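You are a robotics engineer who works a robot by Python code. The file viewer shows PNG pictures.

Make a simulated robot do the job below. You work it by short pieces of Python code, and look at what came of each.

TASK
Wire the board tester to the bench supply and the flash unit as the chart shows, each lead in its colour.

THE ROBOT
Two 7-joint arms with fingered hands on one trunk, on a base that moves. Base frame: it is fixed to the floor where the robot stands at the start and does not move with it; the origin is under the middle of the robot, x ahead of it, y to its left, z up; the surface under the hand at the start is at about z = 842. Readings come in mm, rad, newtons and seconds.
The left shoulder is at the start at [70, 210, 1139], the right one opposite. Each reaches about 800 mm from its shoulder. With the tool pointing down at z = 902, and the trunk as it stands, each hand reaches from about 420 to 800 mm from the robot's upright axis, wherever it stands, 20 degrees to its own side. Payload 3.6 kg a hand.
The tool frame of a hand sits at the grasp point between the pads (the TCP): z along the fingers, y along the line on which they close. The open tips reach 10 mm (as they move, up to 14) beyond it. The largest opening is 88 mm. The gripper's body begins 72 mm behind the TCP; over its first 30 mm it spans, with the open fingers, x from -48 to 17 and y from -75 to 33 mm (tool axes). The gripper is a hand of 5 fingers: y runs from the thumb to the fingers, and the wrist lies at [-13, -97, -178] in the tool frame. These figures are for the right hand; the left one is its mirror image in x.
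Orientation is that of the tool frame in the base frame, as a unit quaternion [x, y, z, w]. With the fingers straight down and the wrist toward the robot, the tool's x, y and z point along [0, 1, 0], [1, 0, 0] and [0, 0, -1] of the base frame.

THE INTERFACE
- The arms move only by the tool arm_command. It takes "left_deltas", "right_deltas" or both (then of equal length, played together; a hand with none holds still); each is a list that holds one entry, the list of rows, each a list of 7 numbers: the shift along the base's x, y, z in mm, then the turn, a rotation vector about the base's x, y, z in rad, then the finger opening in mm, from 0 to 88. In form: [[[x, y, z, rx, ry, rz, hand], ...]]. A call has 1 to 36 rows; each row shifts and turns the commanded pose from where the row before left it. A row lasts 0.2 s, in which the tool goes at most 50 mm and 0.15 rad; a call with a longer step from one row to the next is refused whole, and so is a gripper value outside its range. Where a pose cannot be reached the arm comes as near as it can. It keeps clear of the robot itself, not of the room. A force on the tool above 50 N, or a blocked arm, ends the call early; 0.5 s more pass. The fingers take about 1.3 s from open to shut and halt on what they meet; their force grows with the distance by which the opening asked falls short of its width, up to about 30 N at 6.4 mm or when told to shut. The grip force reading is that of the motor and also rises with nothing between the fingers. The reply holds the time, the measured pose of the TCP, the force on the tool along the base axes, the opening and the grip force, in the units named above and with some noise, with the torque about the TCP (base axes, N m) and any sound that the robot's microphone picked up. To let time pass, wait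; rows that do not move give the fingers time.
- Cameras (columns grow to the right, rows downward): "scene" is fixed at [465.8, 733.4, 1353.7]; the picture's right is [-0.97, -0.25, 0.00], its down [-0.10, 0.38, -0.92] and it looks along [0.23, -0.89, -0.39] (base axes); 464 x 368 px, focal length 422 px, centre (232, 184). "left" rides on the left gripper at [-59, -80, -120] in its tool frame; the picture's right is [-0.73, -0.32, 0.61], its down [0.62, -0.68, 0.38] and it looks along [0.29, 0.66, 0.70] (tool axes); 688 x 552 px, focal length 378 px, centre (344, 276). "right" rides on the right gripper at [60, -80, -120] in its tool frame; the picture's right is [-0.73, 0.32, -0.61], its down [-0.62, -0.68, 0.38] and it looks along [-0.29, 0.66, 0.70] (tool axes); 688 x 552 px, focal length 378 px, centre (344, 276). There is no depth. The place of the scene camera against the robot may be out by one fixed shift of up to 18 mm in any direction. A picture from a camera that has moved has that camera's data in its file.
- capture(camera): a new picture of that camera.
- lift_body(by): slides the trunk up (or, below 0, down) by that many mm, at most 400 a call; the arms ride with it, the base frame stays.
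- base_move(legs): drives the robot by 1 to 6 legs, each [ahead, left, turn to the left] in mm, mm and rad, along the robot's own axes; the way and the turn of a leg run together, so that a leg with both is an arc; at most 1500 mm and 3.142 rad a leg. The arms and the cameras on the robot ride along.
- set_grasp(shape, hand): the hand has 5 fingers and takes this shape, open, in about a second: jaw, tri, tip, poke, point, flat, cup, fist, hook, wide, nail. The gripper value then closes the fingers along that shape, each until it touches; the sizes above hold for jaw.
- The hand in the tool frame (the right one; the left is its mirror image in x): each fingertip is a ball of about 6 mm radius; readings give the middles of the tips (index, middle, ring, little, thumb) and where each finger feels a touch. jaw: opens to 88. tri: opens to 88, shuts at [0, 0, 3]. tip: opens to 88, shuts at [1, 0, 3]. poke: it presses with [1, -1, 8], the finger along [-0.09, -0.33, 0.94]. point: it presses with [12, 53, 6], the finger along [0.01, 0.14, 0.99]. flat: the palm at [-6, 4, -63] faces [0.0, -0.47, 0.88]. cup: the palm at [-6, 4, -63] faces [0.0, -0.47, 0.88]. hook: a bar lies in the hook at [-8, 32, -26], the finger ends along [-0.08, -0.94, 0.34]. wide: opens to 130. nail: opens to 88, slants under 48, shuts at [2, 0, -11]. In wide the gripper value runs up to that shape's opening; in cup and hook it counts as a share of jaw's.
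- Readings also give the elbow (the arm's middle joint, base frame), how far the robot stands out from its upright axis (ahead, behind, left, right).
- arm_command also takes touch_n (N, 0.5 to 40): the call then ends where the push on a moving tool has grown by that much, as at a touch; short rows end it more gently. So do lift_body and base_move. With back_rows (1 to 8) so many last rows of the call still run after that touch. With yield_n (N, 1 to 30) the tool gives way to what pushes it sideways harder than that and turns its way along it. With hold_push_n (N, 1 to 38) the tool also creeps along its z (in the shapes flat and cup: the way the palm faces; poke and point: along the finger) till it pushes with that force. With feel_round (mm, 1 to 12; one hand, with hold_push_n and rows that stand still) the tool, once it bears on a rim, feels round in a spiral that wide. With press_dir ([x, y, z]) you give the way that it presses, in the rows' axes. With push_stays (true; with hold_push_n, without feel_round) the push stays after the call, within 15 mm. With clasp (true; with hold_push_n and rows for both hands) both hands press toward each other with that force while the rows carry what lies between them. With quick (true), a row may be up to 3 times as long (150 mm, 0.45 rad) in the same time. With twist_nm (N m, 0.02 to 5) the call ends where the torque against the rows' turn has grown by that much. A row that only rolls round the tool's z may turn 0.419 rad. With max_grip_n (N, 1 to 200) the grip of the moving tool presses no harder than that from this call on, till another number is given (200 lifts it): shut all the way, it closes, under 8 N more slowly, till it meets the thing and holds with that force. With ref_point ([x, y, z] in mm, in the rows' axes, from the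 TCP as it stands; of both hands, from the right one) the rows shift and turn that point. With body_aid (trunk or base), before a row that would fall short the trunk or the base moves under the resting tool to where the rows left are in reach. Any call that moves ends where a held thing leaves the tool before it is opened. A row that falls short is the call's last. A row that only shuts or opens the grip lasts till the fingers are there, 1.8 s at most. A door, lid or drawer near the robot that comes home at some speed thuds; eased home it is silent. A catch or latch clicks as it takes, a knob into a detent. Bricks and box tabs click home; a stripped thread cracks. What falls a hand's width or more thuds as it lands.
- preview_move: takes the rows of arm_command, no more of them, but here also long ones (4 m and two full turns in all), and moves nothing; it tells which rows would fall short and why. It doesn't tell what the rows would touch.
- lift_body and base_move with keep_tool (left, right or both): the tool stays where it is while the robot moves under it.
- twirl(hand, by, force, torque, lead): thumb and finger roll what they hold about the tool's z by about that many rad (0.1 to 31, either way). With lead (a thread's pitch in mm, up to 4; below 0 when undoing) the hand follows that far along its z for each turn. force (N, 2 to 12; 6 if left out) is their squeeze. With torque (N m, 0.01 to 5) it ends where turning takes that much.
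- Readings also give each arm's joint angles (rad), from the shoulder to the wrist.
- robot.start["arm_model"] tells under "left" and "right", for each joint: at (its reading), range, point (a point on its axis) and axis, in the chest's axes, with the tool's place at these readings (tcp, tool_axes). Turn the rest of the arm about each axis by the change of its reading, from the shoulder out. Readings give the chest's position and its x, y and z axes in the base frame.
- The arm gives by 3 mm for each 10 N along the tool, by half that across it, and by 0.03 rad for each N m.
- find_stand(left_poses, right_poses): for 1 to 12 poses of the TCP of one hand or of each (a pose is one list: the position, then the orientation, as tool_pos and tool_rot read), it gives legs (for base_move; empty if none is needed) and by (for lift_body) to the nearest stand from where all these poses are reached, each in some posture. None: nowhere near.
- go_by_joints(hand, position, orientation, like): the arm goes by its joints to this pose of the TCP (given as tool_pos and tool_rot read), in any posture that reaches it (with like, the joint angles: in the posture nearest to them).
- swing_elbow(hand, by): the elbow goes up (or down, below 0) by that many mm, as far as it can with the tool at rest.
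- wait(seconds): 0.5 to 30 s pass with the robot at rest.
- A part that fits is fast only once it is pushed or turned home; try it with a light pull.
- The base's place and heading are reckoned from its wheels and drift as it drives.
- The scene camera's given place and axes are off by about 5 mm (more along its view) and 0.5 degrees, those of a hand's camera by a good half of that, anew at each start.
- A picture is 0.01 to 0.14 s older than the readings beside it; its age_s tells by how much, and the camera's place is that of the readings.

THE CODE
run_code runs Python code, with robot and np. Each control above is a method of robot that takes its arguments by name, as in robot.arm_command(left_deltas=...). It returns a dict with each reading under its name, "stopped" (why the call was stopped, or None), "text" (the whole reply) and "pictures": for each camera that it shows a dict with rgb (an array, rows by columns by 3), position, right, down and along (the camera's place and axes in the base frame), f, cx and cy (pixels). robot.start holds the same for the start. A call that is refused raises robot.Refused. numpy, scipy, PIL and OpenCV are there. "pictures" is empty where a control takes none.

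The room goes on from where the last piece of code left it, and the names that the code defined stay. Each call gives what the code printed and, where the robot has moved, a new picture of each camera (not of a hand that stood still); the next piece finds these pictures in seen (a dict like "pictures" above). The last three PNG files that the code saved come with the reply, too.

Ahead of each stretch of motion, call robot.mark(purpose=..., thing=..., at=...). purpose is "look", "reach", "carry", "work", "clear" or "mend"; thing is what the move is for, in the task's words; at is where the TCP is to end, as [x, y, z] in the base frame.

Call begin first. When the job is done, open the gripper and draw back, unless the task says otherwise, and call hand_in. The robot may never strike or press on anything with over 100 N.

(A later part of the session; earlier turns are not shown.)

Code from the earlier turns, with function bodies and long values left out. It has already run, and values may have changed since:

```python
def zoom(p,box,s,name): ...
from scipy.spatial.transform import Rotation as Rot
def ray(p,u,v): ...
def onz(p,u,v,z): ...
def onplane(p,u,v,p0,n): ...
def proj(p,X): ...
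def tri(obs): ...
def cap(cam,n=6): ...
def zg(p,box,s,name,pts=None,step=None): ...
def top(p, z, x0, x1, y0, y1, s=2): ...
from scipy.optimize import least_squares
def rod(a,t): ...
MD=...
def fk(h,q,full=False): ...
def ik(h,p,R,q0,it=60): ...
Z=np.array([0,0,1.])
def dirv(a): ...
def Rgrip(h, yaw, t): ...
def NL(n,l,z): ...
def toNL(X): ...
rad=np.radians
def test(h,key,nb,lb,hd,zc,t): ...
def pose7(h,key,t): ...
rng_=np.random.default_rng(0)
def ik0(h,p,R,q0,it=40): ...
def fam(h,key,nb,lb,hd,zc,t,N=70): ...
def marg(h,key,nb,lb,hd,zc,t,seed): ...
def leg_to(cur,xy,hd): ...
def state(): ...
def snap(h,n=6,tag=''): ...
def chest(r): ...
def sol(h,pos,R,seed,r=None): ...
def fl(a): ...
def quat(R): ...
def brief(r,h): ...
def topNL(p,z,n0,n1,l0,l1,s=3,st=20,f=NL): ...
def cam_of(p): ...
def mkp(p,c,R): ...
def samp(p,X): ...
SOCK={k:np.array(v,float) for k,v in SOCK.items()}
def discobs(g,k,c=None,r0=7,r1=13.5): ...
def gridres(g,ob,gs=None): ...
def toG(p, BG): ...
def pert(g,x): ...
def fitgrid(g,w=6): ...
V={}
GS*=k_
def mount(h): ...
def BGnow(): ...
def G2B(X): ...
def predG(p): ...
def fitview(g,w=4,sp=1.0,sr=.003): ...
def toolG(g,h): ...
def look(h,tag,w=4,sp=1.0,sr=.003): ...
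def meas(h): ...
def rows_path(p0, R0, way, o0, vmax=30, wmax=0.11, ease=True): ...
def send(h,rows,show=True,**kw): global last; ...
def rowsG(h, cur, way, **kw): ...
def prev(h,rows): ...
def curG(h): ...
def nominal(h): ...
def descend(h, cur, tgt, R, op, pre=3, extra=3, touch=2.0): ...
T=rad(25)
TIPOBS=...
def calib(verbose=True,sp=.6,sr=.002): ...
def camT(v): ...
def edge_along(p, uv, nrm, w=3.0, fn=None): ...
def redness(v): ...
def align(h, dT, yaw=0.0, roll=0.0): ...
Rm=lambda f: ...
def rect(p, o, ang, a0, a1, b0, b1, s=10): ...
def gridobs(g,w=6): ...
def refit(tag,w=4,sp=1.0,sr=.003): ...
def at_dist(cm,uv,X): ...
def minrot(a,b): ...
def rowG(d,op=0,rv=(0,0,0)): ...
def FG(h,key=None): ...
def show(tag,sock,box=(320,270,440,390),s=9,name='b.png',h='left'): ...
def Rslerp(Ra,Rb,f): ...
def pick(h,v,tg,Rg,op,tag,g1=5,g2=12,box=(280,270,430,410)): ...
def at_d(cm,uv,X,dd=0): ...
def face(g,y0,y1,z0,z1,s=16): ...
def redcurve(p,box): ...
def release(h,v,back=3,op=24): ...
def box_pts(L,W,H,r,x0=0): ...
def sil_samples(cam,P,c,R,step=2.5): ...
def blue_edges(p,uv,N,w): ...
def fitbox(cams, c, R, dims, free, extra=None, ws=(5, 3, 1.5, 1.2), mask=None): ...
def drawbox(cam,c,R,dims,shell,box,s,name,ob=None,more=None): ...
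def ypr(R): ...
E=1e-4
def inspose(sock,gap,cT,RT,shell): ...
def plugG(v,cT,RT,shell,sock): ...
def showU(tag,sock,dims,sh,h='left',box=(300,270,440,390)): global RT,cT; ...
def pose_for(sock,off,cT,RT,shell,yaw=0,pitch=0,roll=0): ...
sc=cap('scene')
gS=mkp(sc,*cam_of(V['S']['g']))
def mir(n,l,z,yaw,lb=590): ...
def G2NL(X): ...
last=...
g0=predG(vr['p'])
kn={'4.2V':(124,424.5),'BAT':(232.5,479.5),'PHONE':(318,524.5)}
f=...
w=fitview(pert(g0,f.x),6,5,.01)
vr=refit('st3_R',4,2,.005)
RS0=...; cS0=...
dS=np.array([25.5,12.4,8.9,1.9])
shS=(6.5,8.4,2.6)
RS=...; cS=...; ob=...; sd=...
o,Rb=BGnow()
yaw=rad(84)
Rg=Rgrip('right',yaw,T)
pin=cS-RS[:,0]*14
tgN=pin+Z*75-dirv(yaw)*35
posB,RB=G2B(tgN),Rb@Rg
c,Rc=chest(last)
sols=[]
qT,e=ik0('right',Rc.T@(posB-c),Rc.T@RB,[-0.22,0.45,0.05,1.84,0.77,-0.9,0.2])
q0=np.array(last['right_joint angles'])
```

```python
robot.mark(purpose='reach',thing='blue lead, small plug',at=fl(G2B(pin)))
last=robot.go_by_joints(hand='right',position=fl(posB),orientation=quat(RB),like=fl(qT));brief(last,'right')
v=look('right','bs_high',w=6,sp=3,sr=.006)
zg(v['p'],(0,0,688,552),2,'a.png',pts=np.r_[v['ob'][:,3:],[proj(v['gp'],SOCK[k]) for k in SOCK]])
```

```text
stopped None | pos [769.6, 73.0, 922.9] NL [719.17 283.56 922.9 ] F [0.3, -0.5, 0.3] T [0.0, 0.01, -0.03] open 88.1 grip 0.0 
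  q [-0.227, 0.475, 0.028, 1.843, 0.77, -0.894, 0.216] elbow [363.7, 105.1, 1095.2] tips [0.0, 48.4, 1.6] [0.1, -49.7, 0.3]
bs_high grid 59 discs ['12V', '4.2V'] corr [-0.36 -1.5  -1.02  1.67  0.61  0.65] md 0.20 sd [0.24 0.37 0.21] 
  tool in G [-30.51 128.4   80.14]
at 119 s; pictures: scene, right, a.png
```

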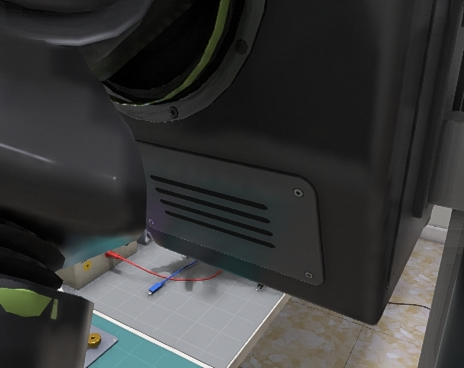

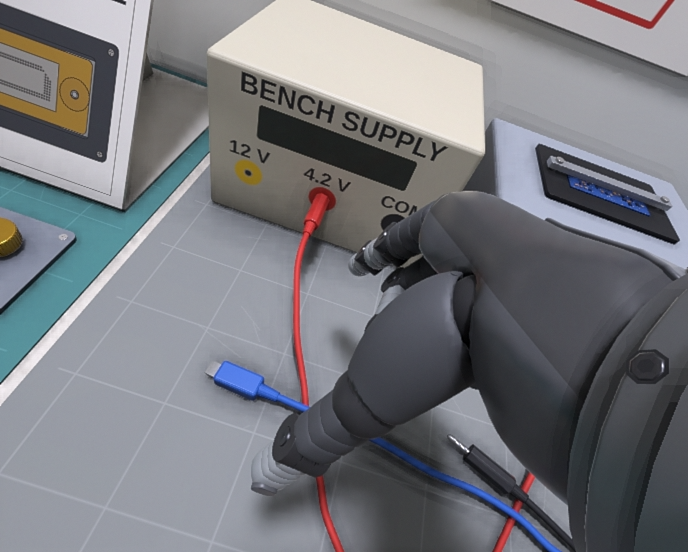

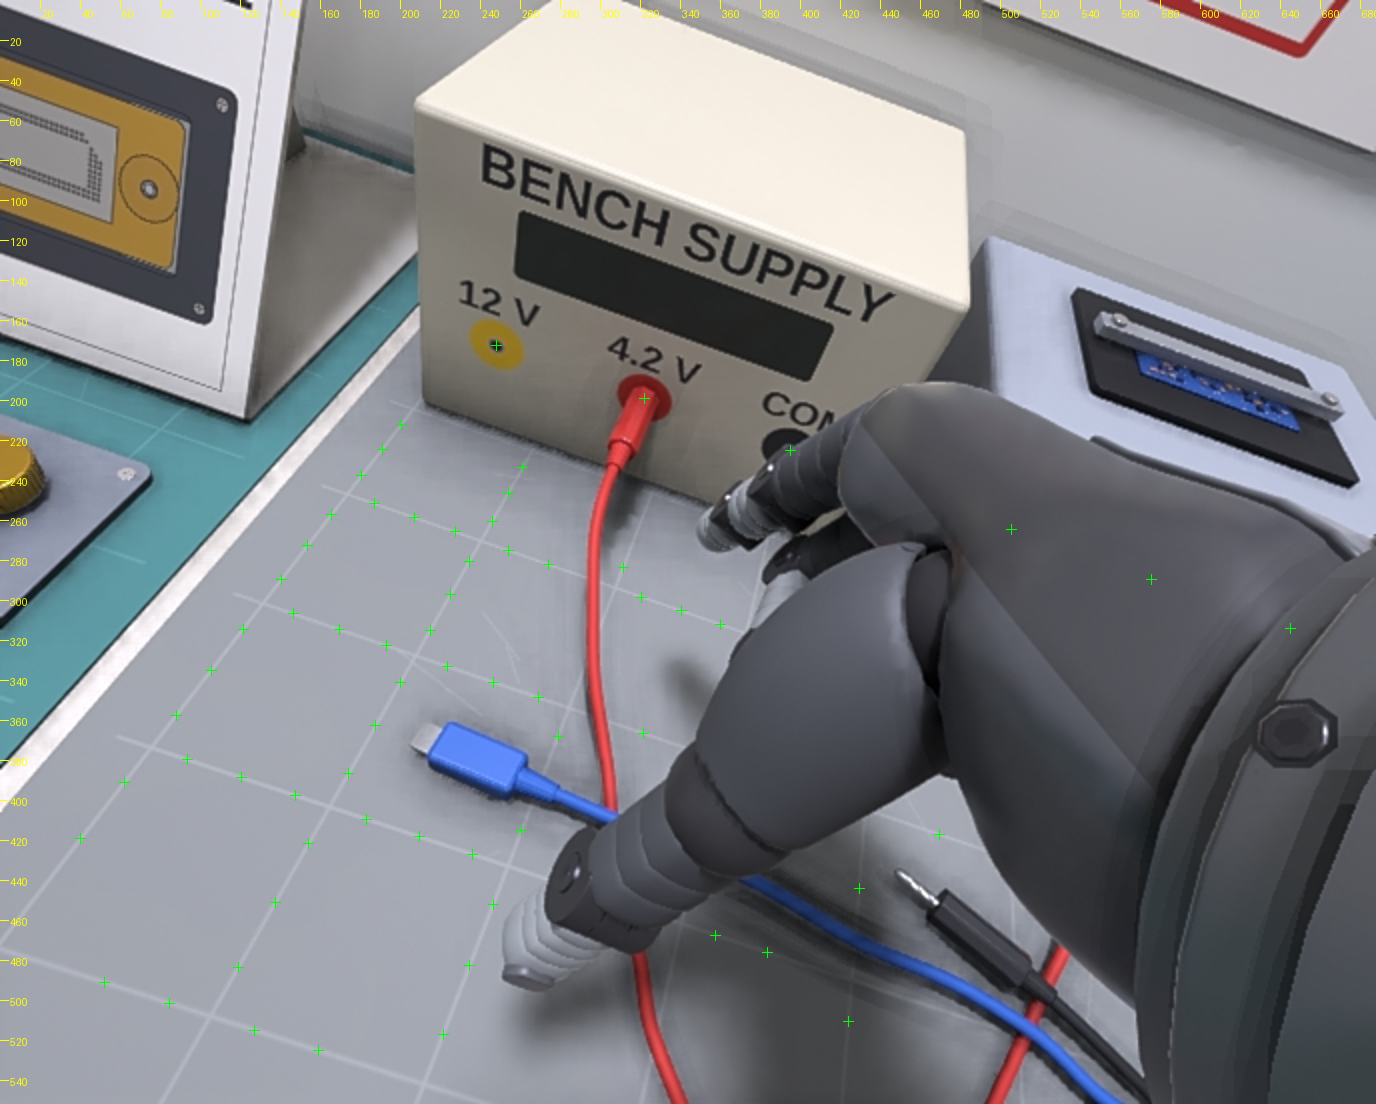

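```python
v=refit('bs_high',5,3,.006)
res=gridres(v['g'],v['ob']);print(np.round(res,1))
def ffit(v):
    def F(x):
        g=dict(pert(v['g'],x));g['f']=378.5*(1+x[6]);return np.r_[gridres(g,v['ob'])/.15,np.ravel([(proj(g,SOCK[s])-d['uv'])/.3 for s,d in v['ds'].items()])]
    f=least_squares(F,np.zeros(7),loss='soft_l1',x_scale=[1,1,1,.003,.003,.003,.003]);print(f.x*[1,1,1,1e3,1e3,1e3,1e3],np.median(np.abs(f.fun))*.15)
for k in ['bs_high','R0','bA_base','r2_near','bA_pre']: ffit(V[k])
cS,RS,_,sd,ob=fitbox([v['gp'],V['bA_in4']['gp'],V['bA_in5']['gp'],gS],cS,RS,dS,[2,2,1,.1,.1,.1,E,E,E,E]);print(cS,ypr(RS),sd)
drawbox(v['gp'],cS,RS,dS,shS,(195,345,295,420),10,'b.png',ob[0])
```

```text
bs_high grid 59 discs ['12V', '4.2V'] corr [-0.36 -1.5  -1.02  1.67  0.62  0.65] md 0.20 sd [0.24 0.37 0.21] 
  tool in G [-30.51 128.4   80.14]
[-0.2 -0.3 -0.3 -0.3  0.1  0.1  0.1  0.1  0.1  0.1  0.1  0.1 -0.1  0.   0.   0.   0.1  0.   0.1  0.1 -0.1 -0.1 -0.   0.   0.1  0.1  0.1  0.1 -0.2
 -0.3  0.3  0.3  0.3  0.2  0.2  0.  -0.7 -0.6 -0.6 -0.6 -0.6 -0.5 -0.5 -0.5 -0.5 -0.4 -0.5 -0.4  0.2  0.2  0.2  0.2  0.2  0.2  0.2  0.2  0.2  0.2
  0.2]
[ 0.88  0.14 -0.7  -0.86  0.71 -0.4  -6.05] 0.07531601301396745
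[ 1.05  0.58 -1.47 -1.4  -0.92 -0.69 -5.03] 0.03739356669579698
[ 0.29 -0.91  0.6   1.24  0.56 -0.1   4.8 ] 0.060385666969629444
[ 0.5   0.3  -0.38 -0.64  0.83  0.05 -3.55] 0.0962592287194751
[ 0.36 -1.11  0.54  2.15  0.9   0.87  6.07] 0.04282930359182453
[-25.31 178.44   4.76] [83.25 -4.65  0.3 ] [0.06 0.08 0.13 0.02 0.01 0.01 0.   0.   0.   0.  ]
at 119 s; pictures: b.png
```

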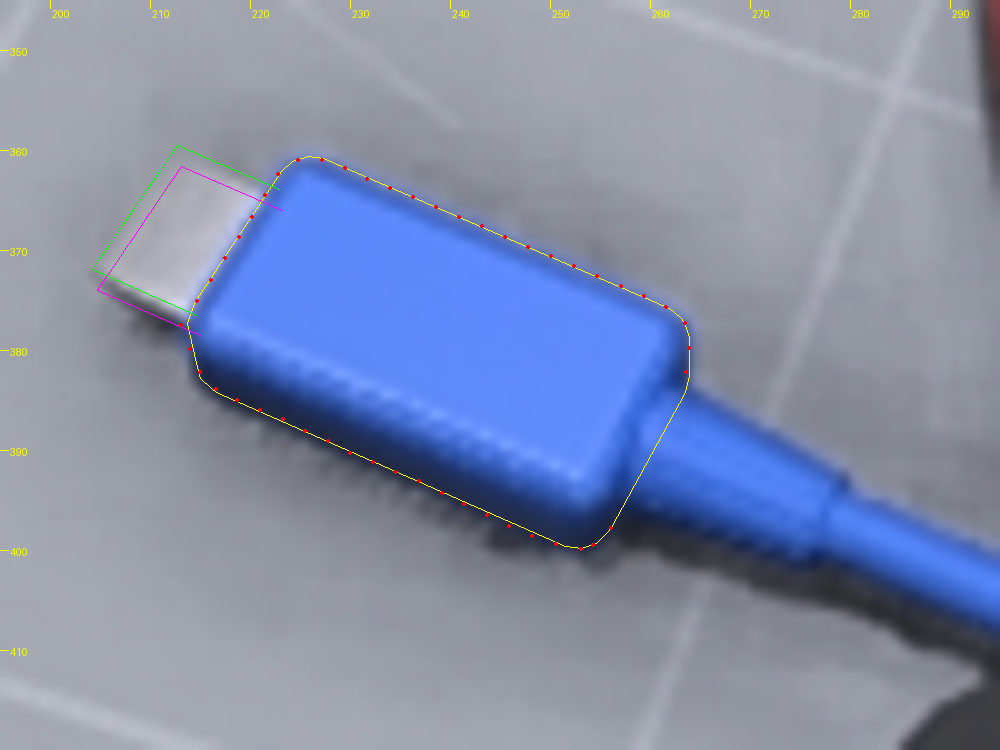

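```python
LOFF={0:{i:0. for i in range(-4,3)},1:{i:0. for i in range(-5,6)}}
def gridres(g,ob,LO=None):
    LO=LO or LOFF
    if len(ob)==0: return np.zeros(0)
    ax=ob[:,0].astype(int);X=np.zeros((len(ob),3));ii=np.arange(len(ob))
    X[ii,ax]=ob[:,1]*GS+np.array([LO[a][int(i)] for a,i in zip(ax,ob[:,1])]);X[ii,1-ax]=ob[:,2];X2=X.copy();X2[ii,1-ax]+=5
    a=proj(g,X);b=proj(g,X2);t=(b-a);t/=np.linalg.norm(t,axis=1)[:,None];e=ob[:,3:]-a
    return t[:,0]*e[:,1]-t[:,1]*e[:,0]
ks=['L0','R0','S','p1','r1_near2','r1_down','r1_nail','r1_down2','r1_lift','r2_near','r2_grip','r2_lift','r2_pre','bA_near','bA_grip','bA_base','bA_pre','bA_pre2','after_bA','st3_R','bs_high','r1_pre']
for k in ks:
    g=V[k]['g'] if k in('L0','R0','S','p1') else V[k]['gp'];V[k]['ob']=gridobs(g,2.5)
    ds={s:discobs(g,s) for s in SOCK};V[k]['ds']={s:d for s,d in ds.items() if d and d['inl']>=48 and 9.7<d['r']<10.5};V[k]['g0']=g
lk=[(a,i) for a in(0,1) for i in LOFF[a]];sk=list(SOCK);S0={s:SOCK[s].copy() for s in sk}
def unp(x):
    LO={0:{},1:{}}
    for (a,i),d in zip(lk,x): LO[a][i]=d
    n=len(lk);so={s:S0[s]+[x[n]+x[n+2+3*j],x[n+3+3*j],x[n+1]+x[n+4+3*j]] for j,s in enumerate(sk)}
    return LO,so,x[n+2+3*len(sk):].reshape(-1,6)
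def F(x):
    LO,so,ps=unp(x);o=[]
    for k,p in zip(ks,ps):
        g=pert(V[k]['g0'],p);o+=[gridres(g,V[k]['ob'],LO)/.1,np.ravel([(proj(g,so[s])-d['uv'])/.15 for s,d in V[k]['ds'].items()]),p[:3]/3,p[3:]/.01]
    n=len(lk);o+=[x[:n]/.3,x[n:n+2]/1,(x[n+2:n+2+3*len(sk)].reshape(-1,3)/[.05,1,.05]).ravel()]
    return np.concatenate(o)
x0=np.zeros(len(lk)+2+3*len(sk)+6*len(ks))
f=least_squares(F,x0,loss='soft_l1',x_scale=np.r_[np.ones(len(x0)-6*len(ks)),np.tile([1,1,1,.003,.003,.003],len(ks))],max_nfev=15)
LO,so,ps=unp(f.x);print({a:{i:round(float(d),2) for i,d in LO[a].items()} for a in LO});print(so);print(np.median(np.abs(f.fun)))
for k,p in zip(ks,ps):
    g=pert(V[k]['g0'],p);print(k,p[:3],round(float(np.median(np.abs(gridres(g,V[k]['ob'],LO)))),3),[round(float(np.linalg.norm(proj(g,so[s])-d['uv'])),2) for s,d in V[k]['ds'].items()])
```

```text
{0: {-4: -0.35, -3: -0.16, -2: -0.05, -1: 0.08, 0: 0.16, 1: 0.32, 2: -0.0}, 1: {-5: 0.12, -4: 0.11, -3: 0.07, -2: 0.05, -1: -0.01, 0: -0.02, 1: -0.08, 2: -0.07, 3: -0.18, 4: 0.25, 5: -0.2}}
{'12V': array([101.45, 215.31,  41.98]), '4.2V': array([101.44, 160.33,  41.97]), 'COM': array([101.45, 105.43,  41.98]), 'GND': array([101.46,  20.42,  41.98]), 'BAT': array([101.46, -34.56,  41.98]), 'DATA': array([101.46, -89.47,  41.97]), 'PC': array([ 101.46, -173.48,   41.97]), 'PHONE': array([ 101.46, -225.45,   41.98])}
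0.19460201612383918
L0 [-1.18 -0.52 -1.26] 0.029 [0.18, 0.08, 0.1]
R0 [-2.35  1.02 -0.77] 0.027 [0.06, 0.12, 0.01, 0.09, 0.04, 0.06]
S [-1.7  -1.07  1.13] 0.024 [0.04, 0.11, 0.08]
p1 [-0.46 -0.15 -0.4 ] 0.014 [0.03, 0.06, 0.04, 0.03, 0.01, 0.04]
r1_near2 [-0.44  0.02 -0.55] 0.013 [0.04, 0.02, 0.02, 0.05, 0.01, 0.01]
r1_down [-0.26  0.02 -0.37] 0.013 [0.0, 0.03, 0.03, 0.04, 0.03, 0.05]
r1_nail [-0.22  0.12 -0.19] 0.013 [0.01, 0.05, 0.01, 0.02, 0.0, 0.02]
r1_down2 [-0.2   0.03 -0.34] 0.012 [0.07, 0.02, 0.04, 0.03, 0.04, 0.03]
r1_lift [-0.42  0.1  -0.44] 0.014 [0.07, 0.03, 0.02, 0.03, 0.04, 0.03]
r2_near [-0.12  0.11 -0.18] 0.025 [0.04, 0.1, 0.04, 0.01, 0.06, 0.02]
r2_grip [-0.09  0.09 -0.24] 0.021 [0.05, 0.09, 0.02, 0.02, 0.02, 0.01]
r2_lift [-0.11  0.11 -0.19] 0.023 [0.02, 0.04, 0.03, 0.04, 0.03, 0.03, 0.02]
r2_pre [0.45 0.08 0.05] 0.018 [0.06, 0.04, 0.04]
bA_near [0.18 0.25 0.48] 0.018 [0.04, 0.03]
bA_grip [0.31 0.07 0.46] 0.012 [0.05, 0.05]
bA_base [0.55 0.23 0.39] 0.017 [0.02, 0.03, 0.04, 0.02]
bA_pre [0.7  0.09 0.29] 0.029 []
bA_pre2 [0.65 0.02 0.3 ] 0.034 []
after_bA [0.35 0.26 0.58] 0.019 [0.15, 0.06, 0.04]
st3_R [ 0.29 -1.27  0.81] 0.035 []
bs_high [-0.57  0.49  0.  ] 0.015 [0.07, 0.03]
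r1_pre [0.06 0.33 0.32] 0.018 [0.04, 0.02]
at 119 s; pictures: none, as the robot has not moved
```

```python
LOFF=LO;SOCK.update(so)
def fitview(g,w=4,sp=1.0,sr=.003):
    g0=g;x=np.zeros(6);ds={}
    for it,ww in enumerate((w,3,2.5)):
        ob=gridobs(g,ww)
        ds={s:discobs(g,s) for s in SOCK}; ds={s:d for s,d in ds.items() if d and d['inl']>=45 and 9.6<d['r']<10.6}
        def F(x,sp=sp,sr=sr):
            gg=pert(g0,x)
            return np.r_[gridres(gg,ob)/.07,np.ravel([(proj(gg,SOCK[s])-d['uv'])/.12 for s,d in ds.items()]),x[:3]/sp,x[3:]/sr]
        f=least_squares(F,x,loss='soft_l1',x_scale=[1,1,1,.003,.003,.003]);x=f.x;g=pert(g0,x)
    f2=least_squares(lambda y:F(y,20,.05),x,loss='soft_l1',x_scale=[1,1,1,.003,.003,.003])
    res=gridres(g,ob)
    return dict(g=pert(g0,f2.x),gp=g,ob=ob,ds=ds,x=x,md=np.median(np.abs(res)) if len(res) else 0,cov=np.linalg.inv(f2.jac.T@f2.jac),covp=np.linalg.inv(f.jac.T@f.jac))
for k,p in zip(ks,ps): V[k].update(fitview(pert(V[k]['g0'],p),2.5,2,.005))
for k in ['bA_low','bA_in4','bA_in5']: V[k].update(fitview(V[k]['gp'],2.5,2,.005))
for k in V:
    if k not in ks: V[k]['skip']=True
gS=mkp(sc,*cam_of(V['S']['g']))
calib(1)
cS0,RS0,dS2,sd,ob=fitbox([V[k]['gp'] for k in('L0','R0','bA_near','bA_low','bA_grip')],cS0,RS0,dS,[2,2,2,.01,.01,.1,3,2,2,.2],extra=lambda c,R,d:[(c[2]-d[2]/2)/.1]);print(cS0,dS2,sd)
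v=refit('bs_high',3,2,.005)
cS,RS,dS3,sd,ob=fitbox([v['gp'],V['bA_in4']['gp'],V['bA_in5']['gp'],V['st3_R']['gp'],gS],cS,RS,dS,[2,2,1,.1,.1,.1,1,1,1,.1]);print(cS,ypr(RS),dS3,sd)
yaw=rad(ypr(RS)[0]);Rg=Rgrip('right',yaw,T);pin=cS-RS[:,0]*14.5;pin[2]=7.5
tg=pin-Rg@np.array([1,0,-11.])
rows=rowsG('right',(v['t'],v['R']),[(tg+Z*30-dirv(yaw)*3,Rg,24)],vmax=14)
rows=[r_[:6]+[o_] for r_,o_ in zip(rows+[[0]*7]*9,(72,56,44,34,28,25,24,24))] if len(rows)<=8 else rows
print(len(rows));send('right',rows)
v=look('right','bs_near')
tp=np.array(last['right_fingertips']);X=v['t']+tp@v['R'].T;print(X)
zg(v['p'],(240,240,420,430),6,'a.png',pts=proj(v['gp'],X))
```

```text
scale 1.0001+-0.0013 z0 842.0+-0.5 B [[754.99 -51.84 -16.78]
 [749.84 -52.5  -16.88]
 [748.8  -49.16 -16.79]
 [762.05 -57.69 -16.36]]
left [-0.19 -1.43 -7.78  3.09 -1.36 -5.52] [0.3  0.33 0.58 0.87 1.25 1.48] [-1.37 -1.27 -0.11  2.05 -0.09 -0.09  1.04  0.73 -1.31 -0.35]
right [ 1.23 -0.03 -1.62 -2.39  0.24 -0.17] [1.16 0.93 0.96 1.5  1.59 1.9 ] []
   r2_pre [ 0.67  0.22 -0.1  -0.89  1.11  0.9 ]
   bA_near [-1.   -0.05 -0.61  0.63 -0.22 -0.25]
   bA_base [-0.15  0.2   0.41  0.06 -0.55 -0.55]
   after_bA [ 0.13 -0.18  0.08 -0.23  0.84  0.25]
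   st3_R [-2.36  0.12 -0.4  -0.41 -3.66  0.06]
   bs_high [ 0.15 -0.19  0.46 -0.11 -0.27 -0.24]
[ -5.85 207.87   4.48] [25.45 12.62  8.95  1.93] [0.05 0.12 0.1  0.01 0.01 0.01 0.11 0.21 0.19 0.13]
bs_high grid 59 discs ['12V', '4.2V'] corr [-0.14  0.18 -0.48  0.11  0.27  0.24] md 0.02 sd [0.08 0.08 0.05] 
  tool in G [-30.05 127.39  80.24]
[-25.27 178.36   4.83] [83.33 -4.5  -2.92] [25.43 12.57  8.97  1.94] [0.08 0.08 0.16 0.02 0.01 0.01 0.15 0.1  0.23 0.09]
8
stopped None | pos [781.8, 108.2, 868.4] NL [721.13 320.76 868.4 ] F [-0.1, -0.2, -0.2] T [-0.03, -0.02, -0.01] open 23.7 grip 0.1 
  q [-0.199, 0.358, -0.061, 1.702, 0.656, -0.761, 0.185] elbow [378.6, 136.4, 1080.5] tips [2.0, 17.0, -10.8] [1.7, -17.4, -11.7]
  >> left_mean force: [-0.16, 0.19, -0.35]
  >> right_mean force: [0.3, -0.25, 0.11]
  >> right joints allow a turn about the tool's z of: [1.047, -2.793]
bs_near grid 42 discs ['12V', '4.2V', 'GND'] corr [ 0.43 -0.17  0.1   0.    1.62 -0.45] md 0.01 sd [0.05 0.06 0.05] 
  tool in G [-27.05 164.5   26.68]
[[-10.54 159.76  37.39]
 [-32.56 142.48  59.11]
 [-37.9  126.65  59.68]
 [-40.04 117.31  61.43]
 [-44.77 163.24  37.95]]
at 121 s; pictures: scene, right, a.png
```

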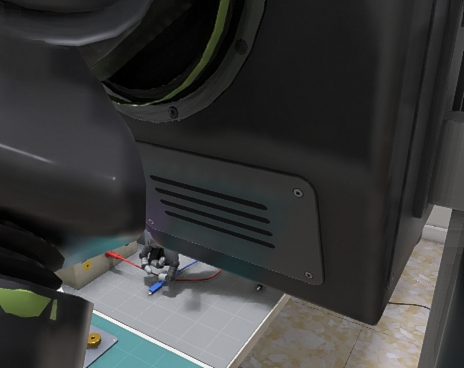

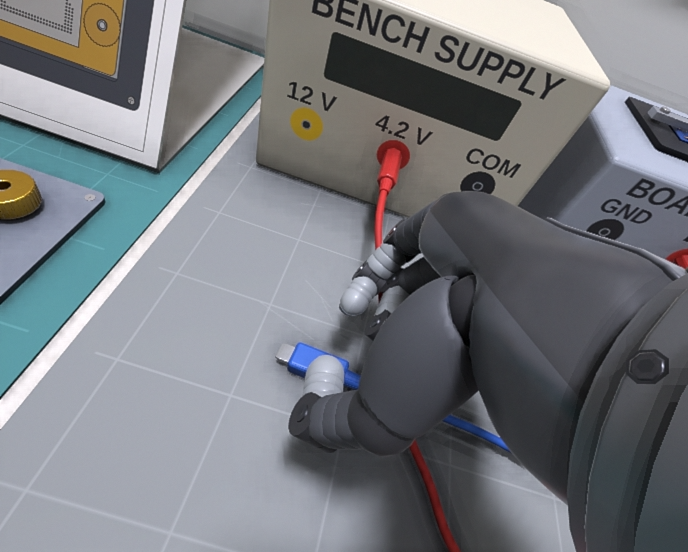

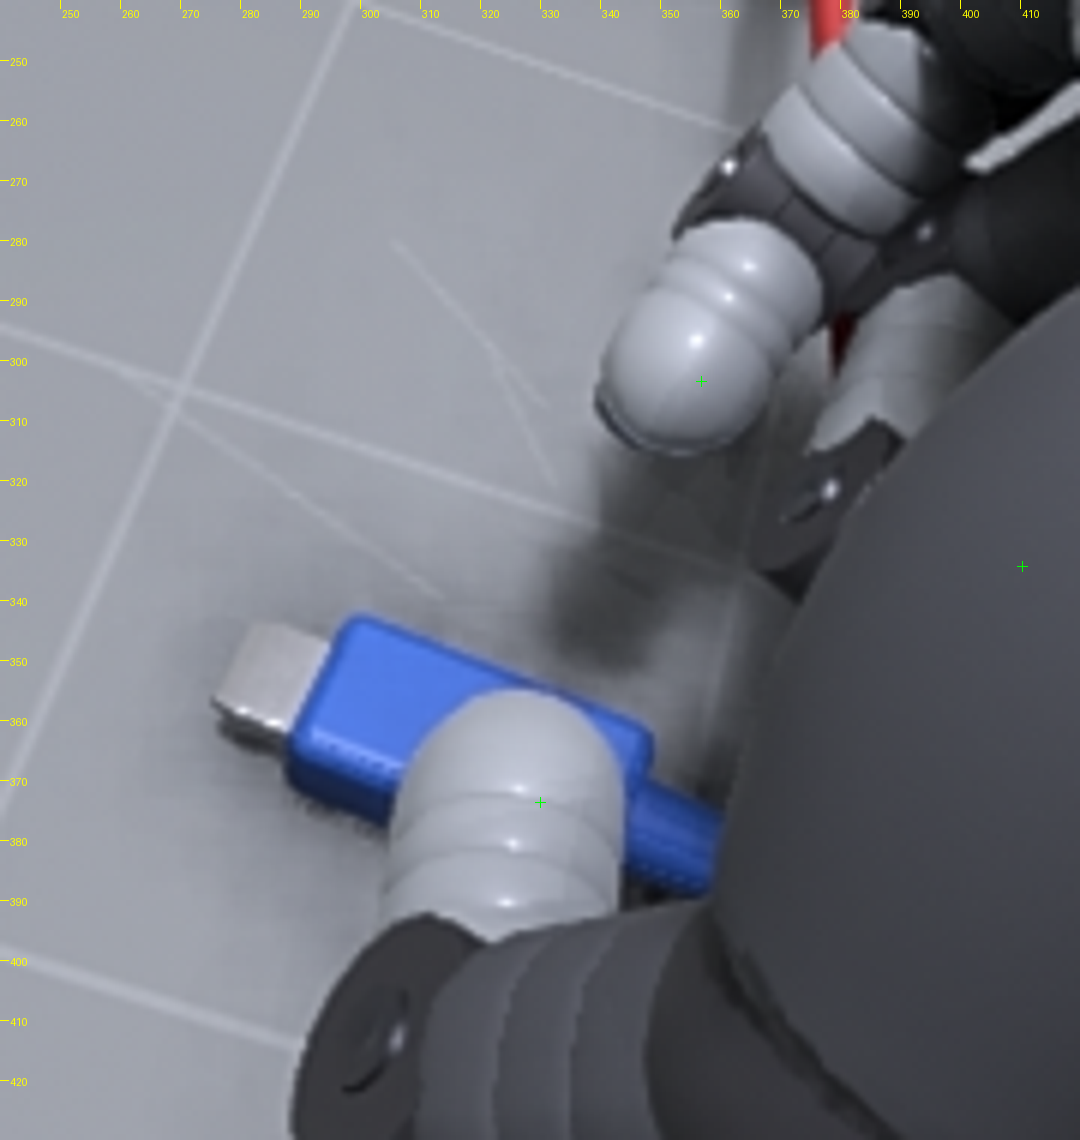

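```python
TIPOBS['right']=[([2.0,17.0,-10.8],(354.3,301.3),1.5),([1.7,-17.4,-11.7],(325,373.5),2.0)]
calib(1);v=refit('bs_near');print(v['t']+tp@v['R'].T)
dS=np.array([25.45,12.55,8.95,1.93])
tg=pin-Rg@np.array([1.8,-.2,-11.2])
va=pick('right',v,tg,Rg,24,'bs_grip',box=(260,260,410,400))
c1,R1,_,sd,ob=fitbox([va['gp']],cS,rod(Z,yaw),dS,[3,3,.7,.05,.08,.1,E,E,E,E]);print(c1,ypr(R1),sd)
drawbox(va['gp'],c1,R1,dS,shS,(270,280,390,390),9,'b.png',ob[0])
```

```text
scale 1.0011+-0.0009 z0 842.1+-0.5 B [[755.23 -52.65 -16.79]
 [749.86 -52.58 -16.88]
 [748.89 -49.11 -16.8 ]
 [761.41 -58.93 -16.37]]
left [-0.16 -1.54 -8.05  3.04 -1.26 -5.54] [0.3  0.3  0.51 0.83 1.19 1.38] [-1.46 -1.12 -0.28  2.09 -0.18  0.06  0.97  0.9  -1.43 -0.28]
right [ 2.43  0.33 -1.85 -3.    0.41 -0.12] [0.47 0.41 0.69 1.23 1.44 1.66] [-0.29  1.16  1.7  -1.21]
   bA_near [-0.96 -0.14 -0.58  0.69 -0.28 -0.25]
   bA_base [-0.14  0.15  0.37  0.12 -0.61 -0.53]
   after_bA [ 0.12 -0.13 -0.01 -0.21  0.84  0.28]
   st3_R [-2.15  0.13 -0.42 -0.56 -3.32 -0.24]
   bs_high [ 0.38 -0.25  0.44 -0.22  0.25 -0.35]
   bs_near [-0.23  0.07 -0.07 -0.1  -1.12  0.33]
bs_near grid 42 discs ['12V', '4.2V', 'GND'] corr [ 0.35 -0.27 -0.11  0.1   1.09 -0.33] md 0.01 sd [0.05 0.06 0.05] 
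  tool in G [-26.82 165.79  26.48]
[[-10.31 161.05  37.19]
 [-32.34 143.76  58.9 ]
 [-37.67 127.93  59.46]
 [-39.81 118.59  61.21]
 [-44.55 164.52  37.74]]
stopped stopped in row 14 (right hand): the force on the tool changed by as much as was asked; the commanded pose now lies on the row's line, as far along as the tool got | pos [782.5, 108.0, 838.6] NL [721.86 320.76 838.6 ] F [0.1, -0.4, 3.4] T [0.0, 0.0, 0.0] open 23.7 grip 0.1 
  q [-0.169, 0.354, -0.099, 1.574, 0.716, -0.67, 0.113] elbow [386.9, 134.9, 1077.7] tips [2.7, 17.6, -9.7] [2.0, -19.0, -11.9]
  >> right_touch: [[-2.1, 14.4, -5.0], -, -, -, [-2.2, -17.9, -5.1]]
  >> right joints allow a turn about the tool's z of: [1.047, -1.92]
  >> stopped in row 14 (right hand): the force on the tool changed by as much as was asked; the commanded pose now lies on the row's line, as far along as the tool got
stopped None | pos [782.2, 108.1, 838.7] NL [721.54 320.78 838.7 ] F [1.2, 1.6, 2.3] T [-0.03, 0.05, 0.01] open 24.1 grip 0.0 
  q [-0.169, 0.354, -0.099, 1.574, 0.714, -0.672, 0.115] elbow [386.9, 134.9, 1077.7] tips [2.7, 17.6, -9.7] [2.0, -19.0, -11.9]
  >> left_mean force: [-0.03, -0.15, -0.22]
  >> right_mean force: [0.67, 0.29, 1.96]
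  >> right_touch: [[-2.6, 15.1, -5.3], -, -, -, [-2.3, -17.4, -5.0]]
  >> right joints allow a turn about the tool's z of: [1.047, -1.92]
stopped None | pos [782.0, 108.1, 838.3] NL [721.35 320.72 838.3 ] F [0.7, 0.1, 0.4] T [-0.01, 0.02, -0.01] open 10.6 grip 3.8 
  q [-0.169, 0.354, -0.099, 1.574, 0.714, -0.672, 0.115] elbow [386.9, 134.9, 1077.7] tips [3.2, 8.7, -10.4] [1.7, -14.5, -12.2]
  >> left_mean force: [-0.02, 0.03, 0.25]
  >> right_mean force: [-0.51, 0.26, 2.22]
  >> right_touch: [[1.5, 5.0, -10.1], -, -, -, [0.9, -8.7, -8.6]]
  >> right joints allow a turn about the tool's z of: [1.047, -1.92]
stopped None | pos [781.3, 108.3, 837.6] NL [720.62 320.72 837.6 ] F [-1.9, 0.1, 2.3] T [0.03, 0.04, 0.01] open 8.1 grip 12.6 
  q [-0.169, 0.354, -0.101, 1.571, 0.716, -0.668, 0.112] elbow [386.9, 134.9, 1077.7] tips [3.8, 7.2, -9.8] [2.1, -12.8, -12.0]
  >> left_mean force: [-0.03, 0.03, -0.12]
  >> right_mean force: [0.02, -0.13, 2.48]
  >> right_touch: [[1.7, 4.4, -8.4], -, -, -, [2.5, -8.7, -7.5]]
  >> right joints allow a turn about the tool's z of: [1.047, -1.745]
bs_grip grid 38 discs ['12V', '4.2V', 'COM', 'GND'] corr [ 0.28  1.06 -0.5  -0.33  1.09 -2.68] md 0.02 sd [0.04 0.04 0.05] 
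  tool in G [-27.42 166.96  -4.71]
[-29.59 177.94   5.33] [88.99 -2.46 -0.86] [0.03 0.21 0.32 0.05 0.02 0.01 0.   0.   0.   0.  ]
at 127 s; pictures: scene, right, a.png, b.png
```

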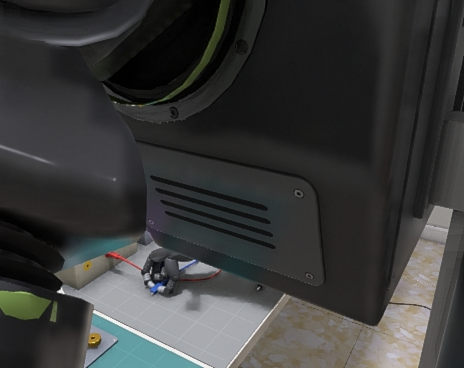

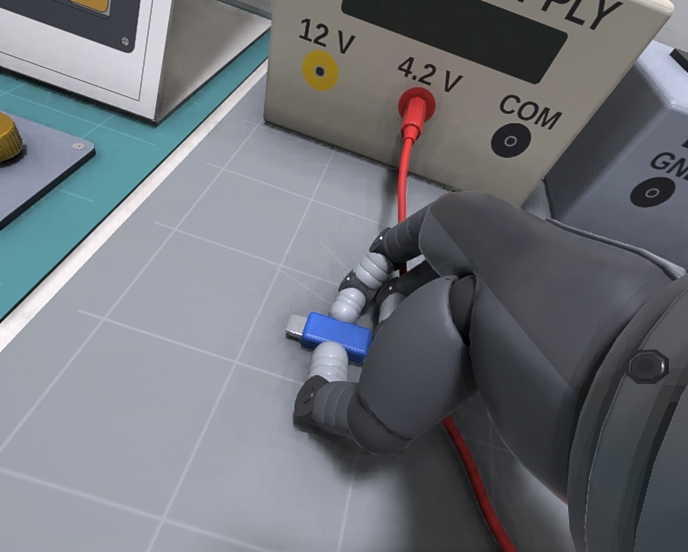

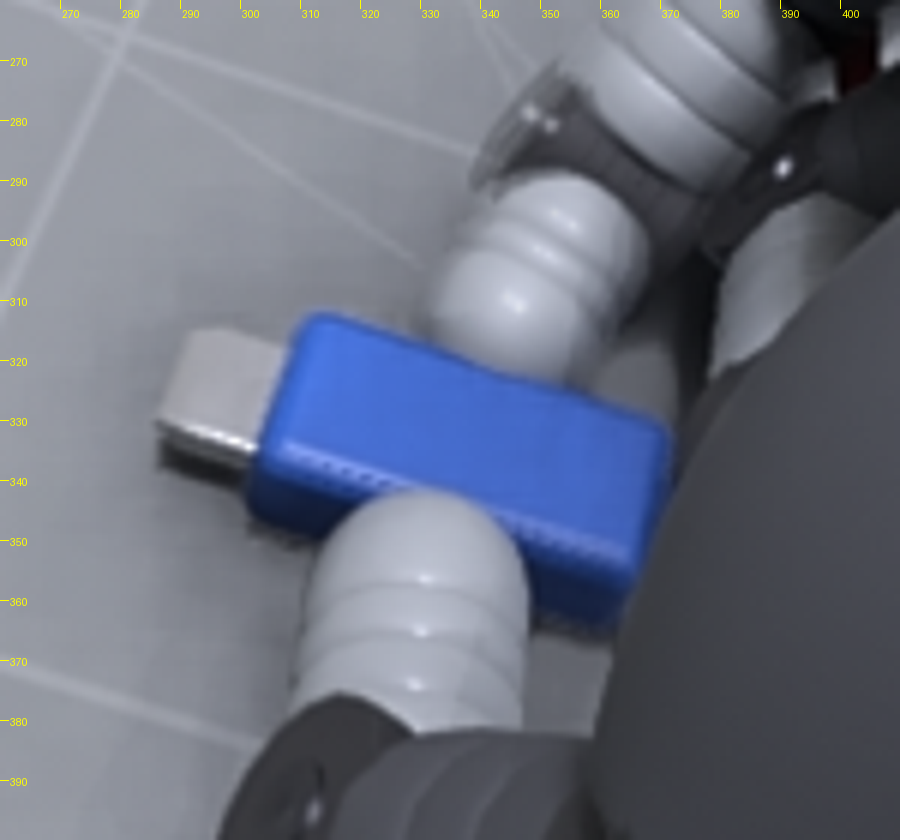

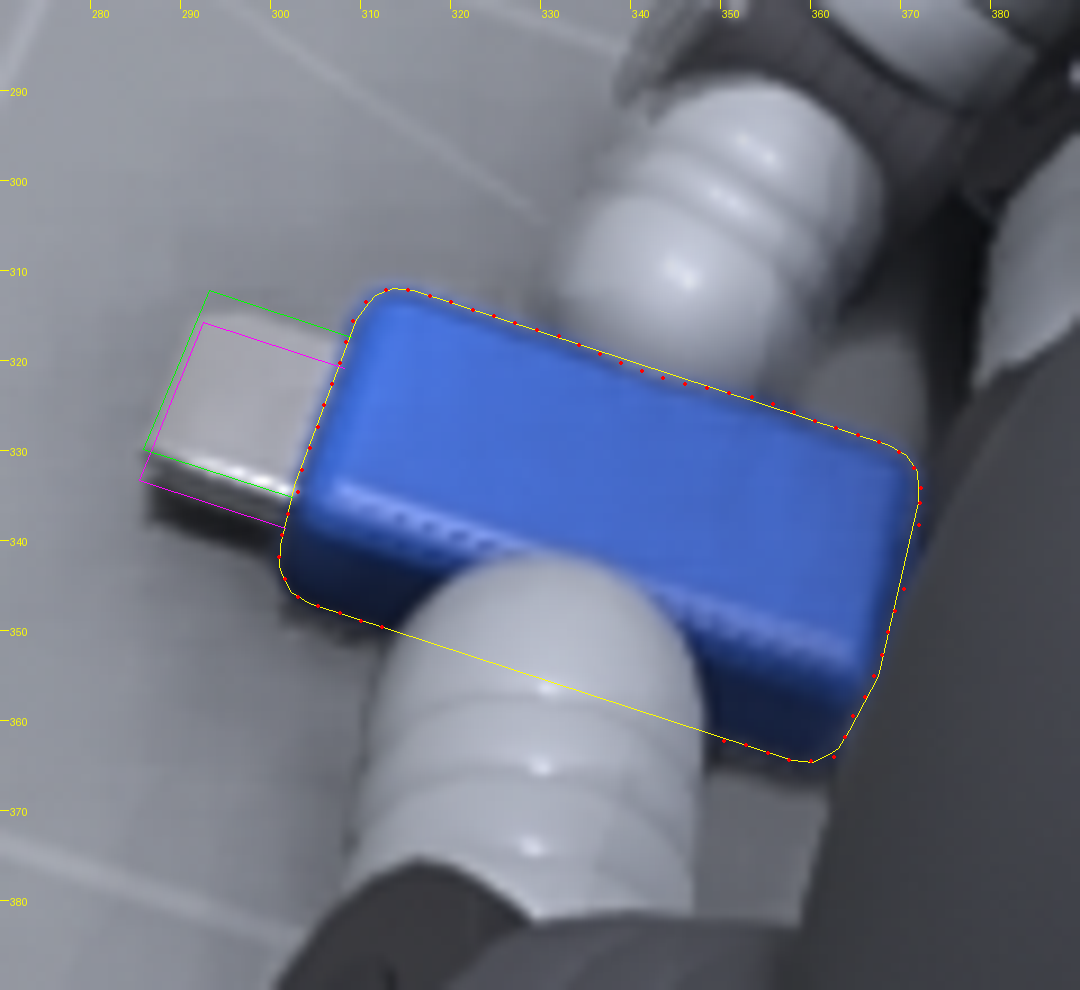

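```python
va=look('right','bs_grip2');va['skip']=True
c1,R1,_,sd,ob=fitbox([va['gp']],c1,R1,dS,[2,2,.7,.04,.05,.1,E,E,E,E]);print(c1,ypr(R1),sd)
ta,Ra=toolG(va['gp'],'right');cT=Ra.T@(c1-ta);RT=Ra.T@R1
tgt,Ri=pose_for('DATA',[-20,0,0],cT,RT,6.5)
robot.mark(purpose='carry',thing='blue lead, small plug to DATA',at=fl(G2B(tgt)))
way=[([-58,70,85],Rslerp(Ra,Ri,.25),0),([-35,-50,80],Rslerp(Ra,Ri,.75),0),([25,-88,50],Ri,0),(tgt,Ri,0)]
r=prev('right',rowsG('right',(ta,Ra),[(ta+Z*30,Ra,0)]+way+[(tgt+[30,0,0],Ri,0)],vmax=30))
send('right',[[0,0,4,0,0,0,0],[0,0,8,0,0,0,0],[0,0,10,0,0,0,0],[0,0,8,0,0,0,0]],max_grip_n=15)
v=look('right','bs_lift');v['skip']=True
c2,R2,_,sd,ob=fitbox([camT(v)],cT,RT,dS,[2,2,1,.06,.1,.1,E,E,E,E]);print(RT.T@(c2-cT),ypr(RT.T@R2),sd)
drawbox(camT(v),c2,R2,dS,shS,(270,280,390,390),9,'b.png',ob[0])
```

```text
bs_grip2 grid 38 discs ['12V', '4.2V', 'COM', 'GND'] corr [ 0.26  1.03 -0.54 -0.51  1.1  -2.73] md 0.03 sd [0.04 0.04 0.06] 
  tool in G [-27.55 166.86  -4.86]
[-29.95 178.06   5.59] [89.94 -2.57 -0.96] [0.03 0.2  0.32 0.04 0.02 0.01 0.   0.   0.   0.  ]
preview: every row is in reach
right fingertips at the last pose, as now bent (base frame): [[823.0, -181.0, 883.0], [800.0, -161.0, 913.0], [788.0, -153.0, 911.0], [779.0, -148.0, 909.0], [829.0, -161.0, 885.0]]
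stopped None | pos [782.9, 107.1, 865.9] NL [722.49 320.01 865.9 ] F [0.1, 0.0, -0.8] T [-0.02, 0.02, 0.01] open 6.2 grip 6.8 
  q [-0.195, 0.367, -0.072, 1.689, 0.674, -0.754, 0.18] elbow [380.5, 134.7, 1080.4] tips [3.4, 8.9, -9.2] [1.0, -13.1, -10.5]
  >> right_touch: [[0.4, 4.8, -7.8], -, -, -, [0.7, -8.6, -9.0]]
  >> right joints allow a turn about the tool's z of: [1.047, -2.793]
bs_lift grid 43 discs ['12V', '4.2V', 'COM', 'GND'] corr [ 0.05 -0.23  0.16 -1.62  0.98 -1.52] md 0.02 sd [0.04 0.05 0.04] 
  tool in G [-27.8  166.28  23.49]
[-0.28 -0.43 -1.34] [-2.46 -0.65  1.78] [0.03 0.19 0.3  0.05 0.01 0.01 0.   0.   0.   0.  ]
at 129 s; pictures: scene, right, b.png
```

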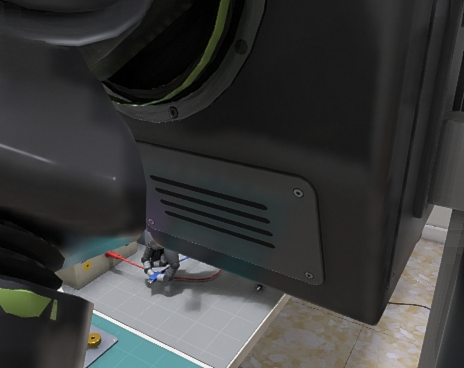

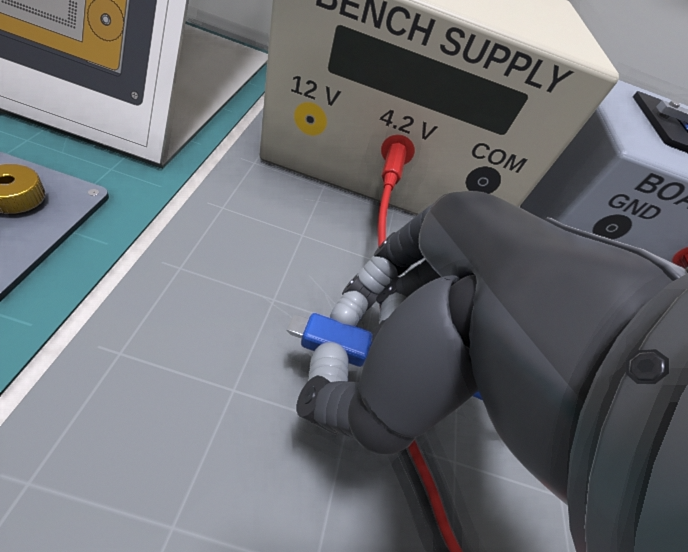

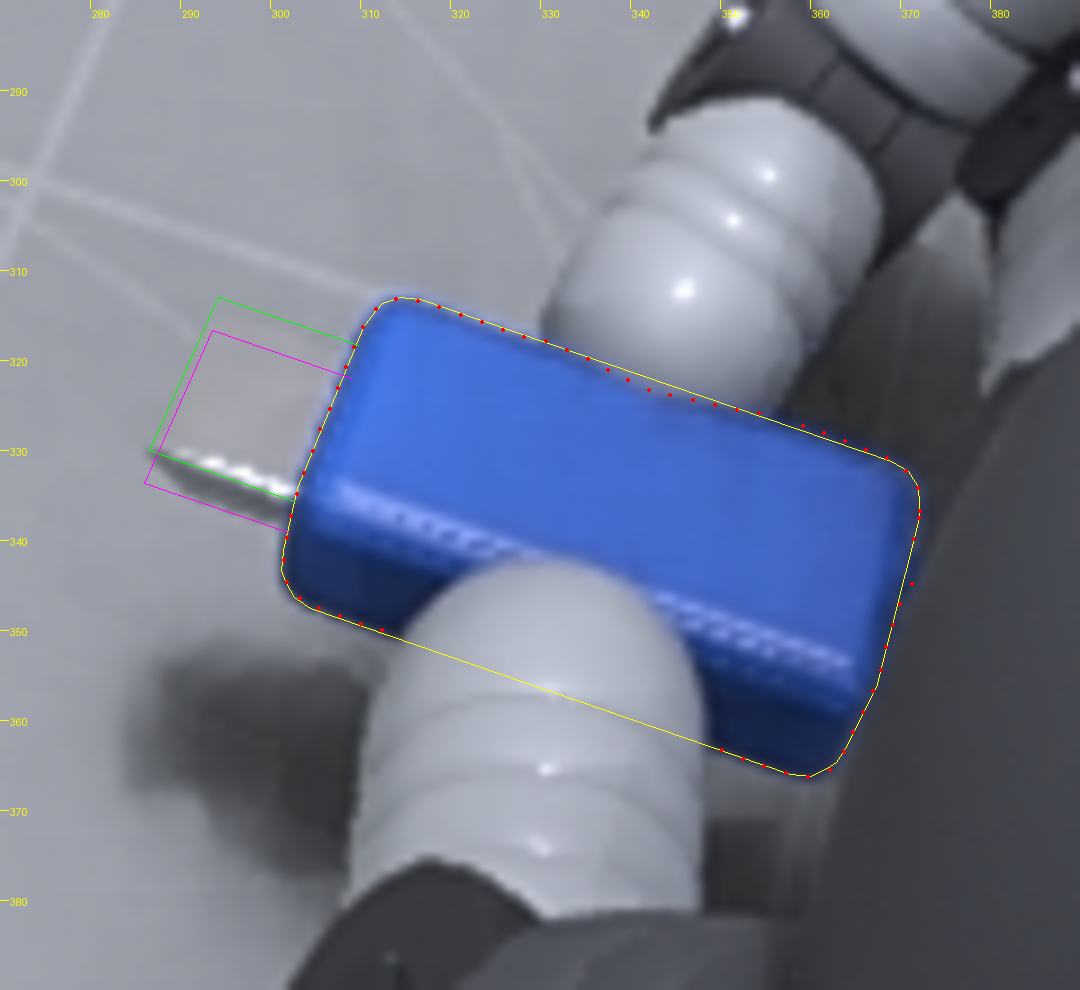

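```python
cT,RT=c2,R2
tgt,Ri=pose_for('DATA',[-20,0,0],cT,RT,6.5);Ra=v['R']
way=[([-58,70,85],Rslerp(Ra,Ri,.25),0),([-35,-50,80],Rslerp(Ra,Ri,.75),0),([25,-88,50],Ri,0),(tgt,Ri,0)]
rows=rowsG('right',(v['t'],v['R']),way,vmax=24);r=prev('right',rows);print(len(rows))
if r['text'].startswith('every row'):
    send('right',rows)
    v=look('right','bs_pre',sp=1.5,sr=.005)
    c2,R2,_,sd,ob=fitbox([camT(v)],cT,RT,dS,[2,2,1,.1,.12,.15,E,E,E,E]);print(RT.T@(c2-cT),ypr(RT.T@R2),sd)
    plugG(v,c2,R2,6.5,'DATA')
    drawbox(camT(v),c2,R2,dS,shS,(200,260,390,390),6,'b.png',ob[0],more=[proj(v['gp'],SOCK['DATA'])])
```

```text
preview: every row is in reach
right fingertips at the last pose, as now bent (base frame): [[794.0, -172.0, 884.0], [772.0, -153.0, 915.0], [758.0, -145.0, 913.0], [749.0, -141.0, 912.0], [800.0, -152.0, 886.0]]
19
stopped None | pos [798.7, -164.7, 875.3] NL [813.05  63.25 875.3 ] F [-0.4, 0.7, -1.0] T [-0.03, 0.04, 0.03] open 5.0 grip 7.1 
  q [0.243, 0.208, 0.248, 1.176, -0.513, -0.929, 1.714] elbow [513.3, 129.9, 1087.0] tips [5.1, 8.1, -8.8] [1.0, -13.1, -10.5]
  >> right_touch: [[4.1, 3.6, -8.8], -, -, -, [3.5, -8.8, -8.7]]
  >> right joints allow a turn about the tool's z of: [1.571, -2.443]
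bs_pre grid 11 discs ['BAT', 'DATA'] corr [ 2.18  1.37 -0.24 -0.21  2.27  0.38] md 0.02 sd [0.13 0.05 0.08] 
  tool in G [ 65.73 -90.69  33.07]
[0.77 0.09 1.58] [0.44 4.92 2.58] [0.04 0.25 0.4  0.05 0.01 0.01 0.   0.   0.   0.  ]
  plug tip-socket [-18.21   1.55   2.83] yaw/pitch/roll [0.59 4.66 2.41]
at 133 s; pictures: scene, right, b.png
```

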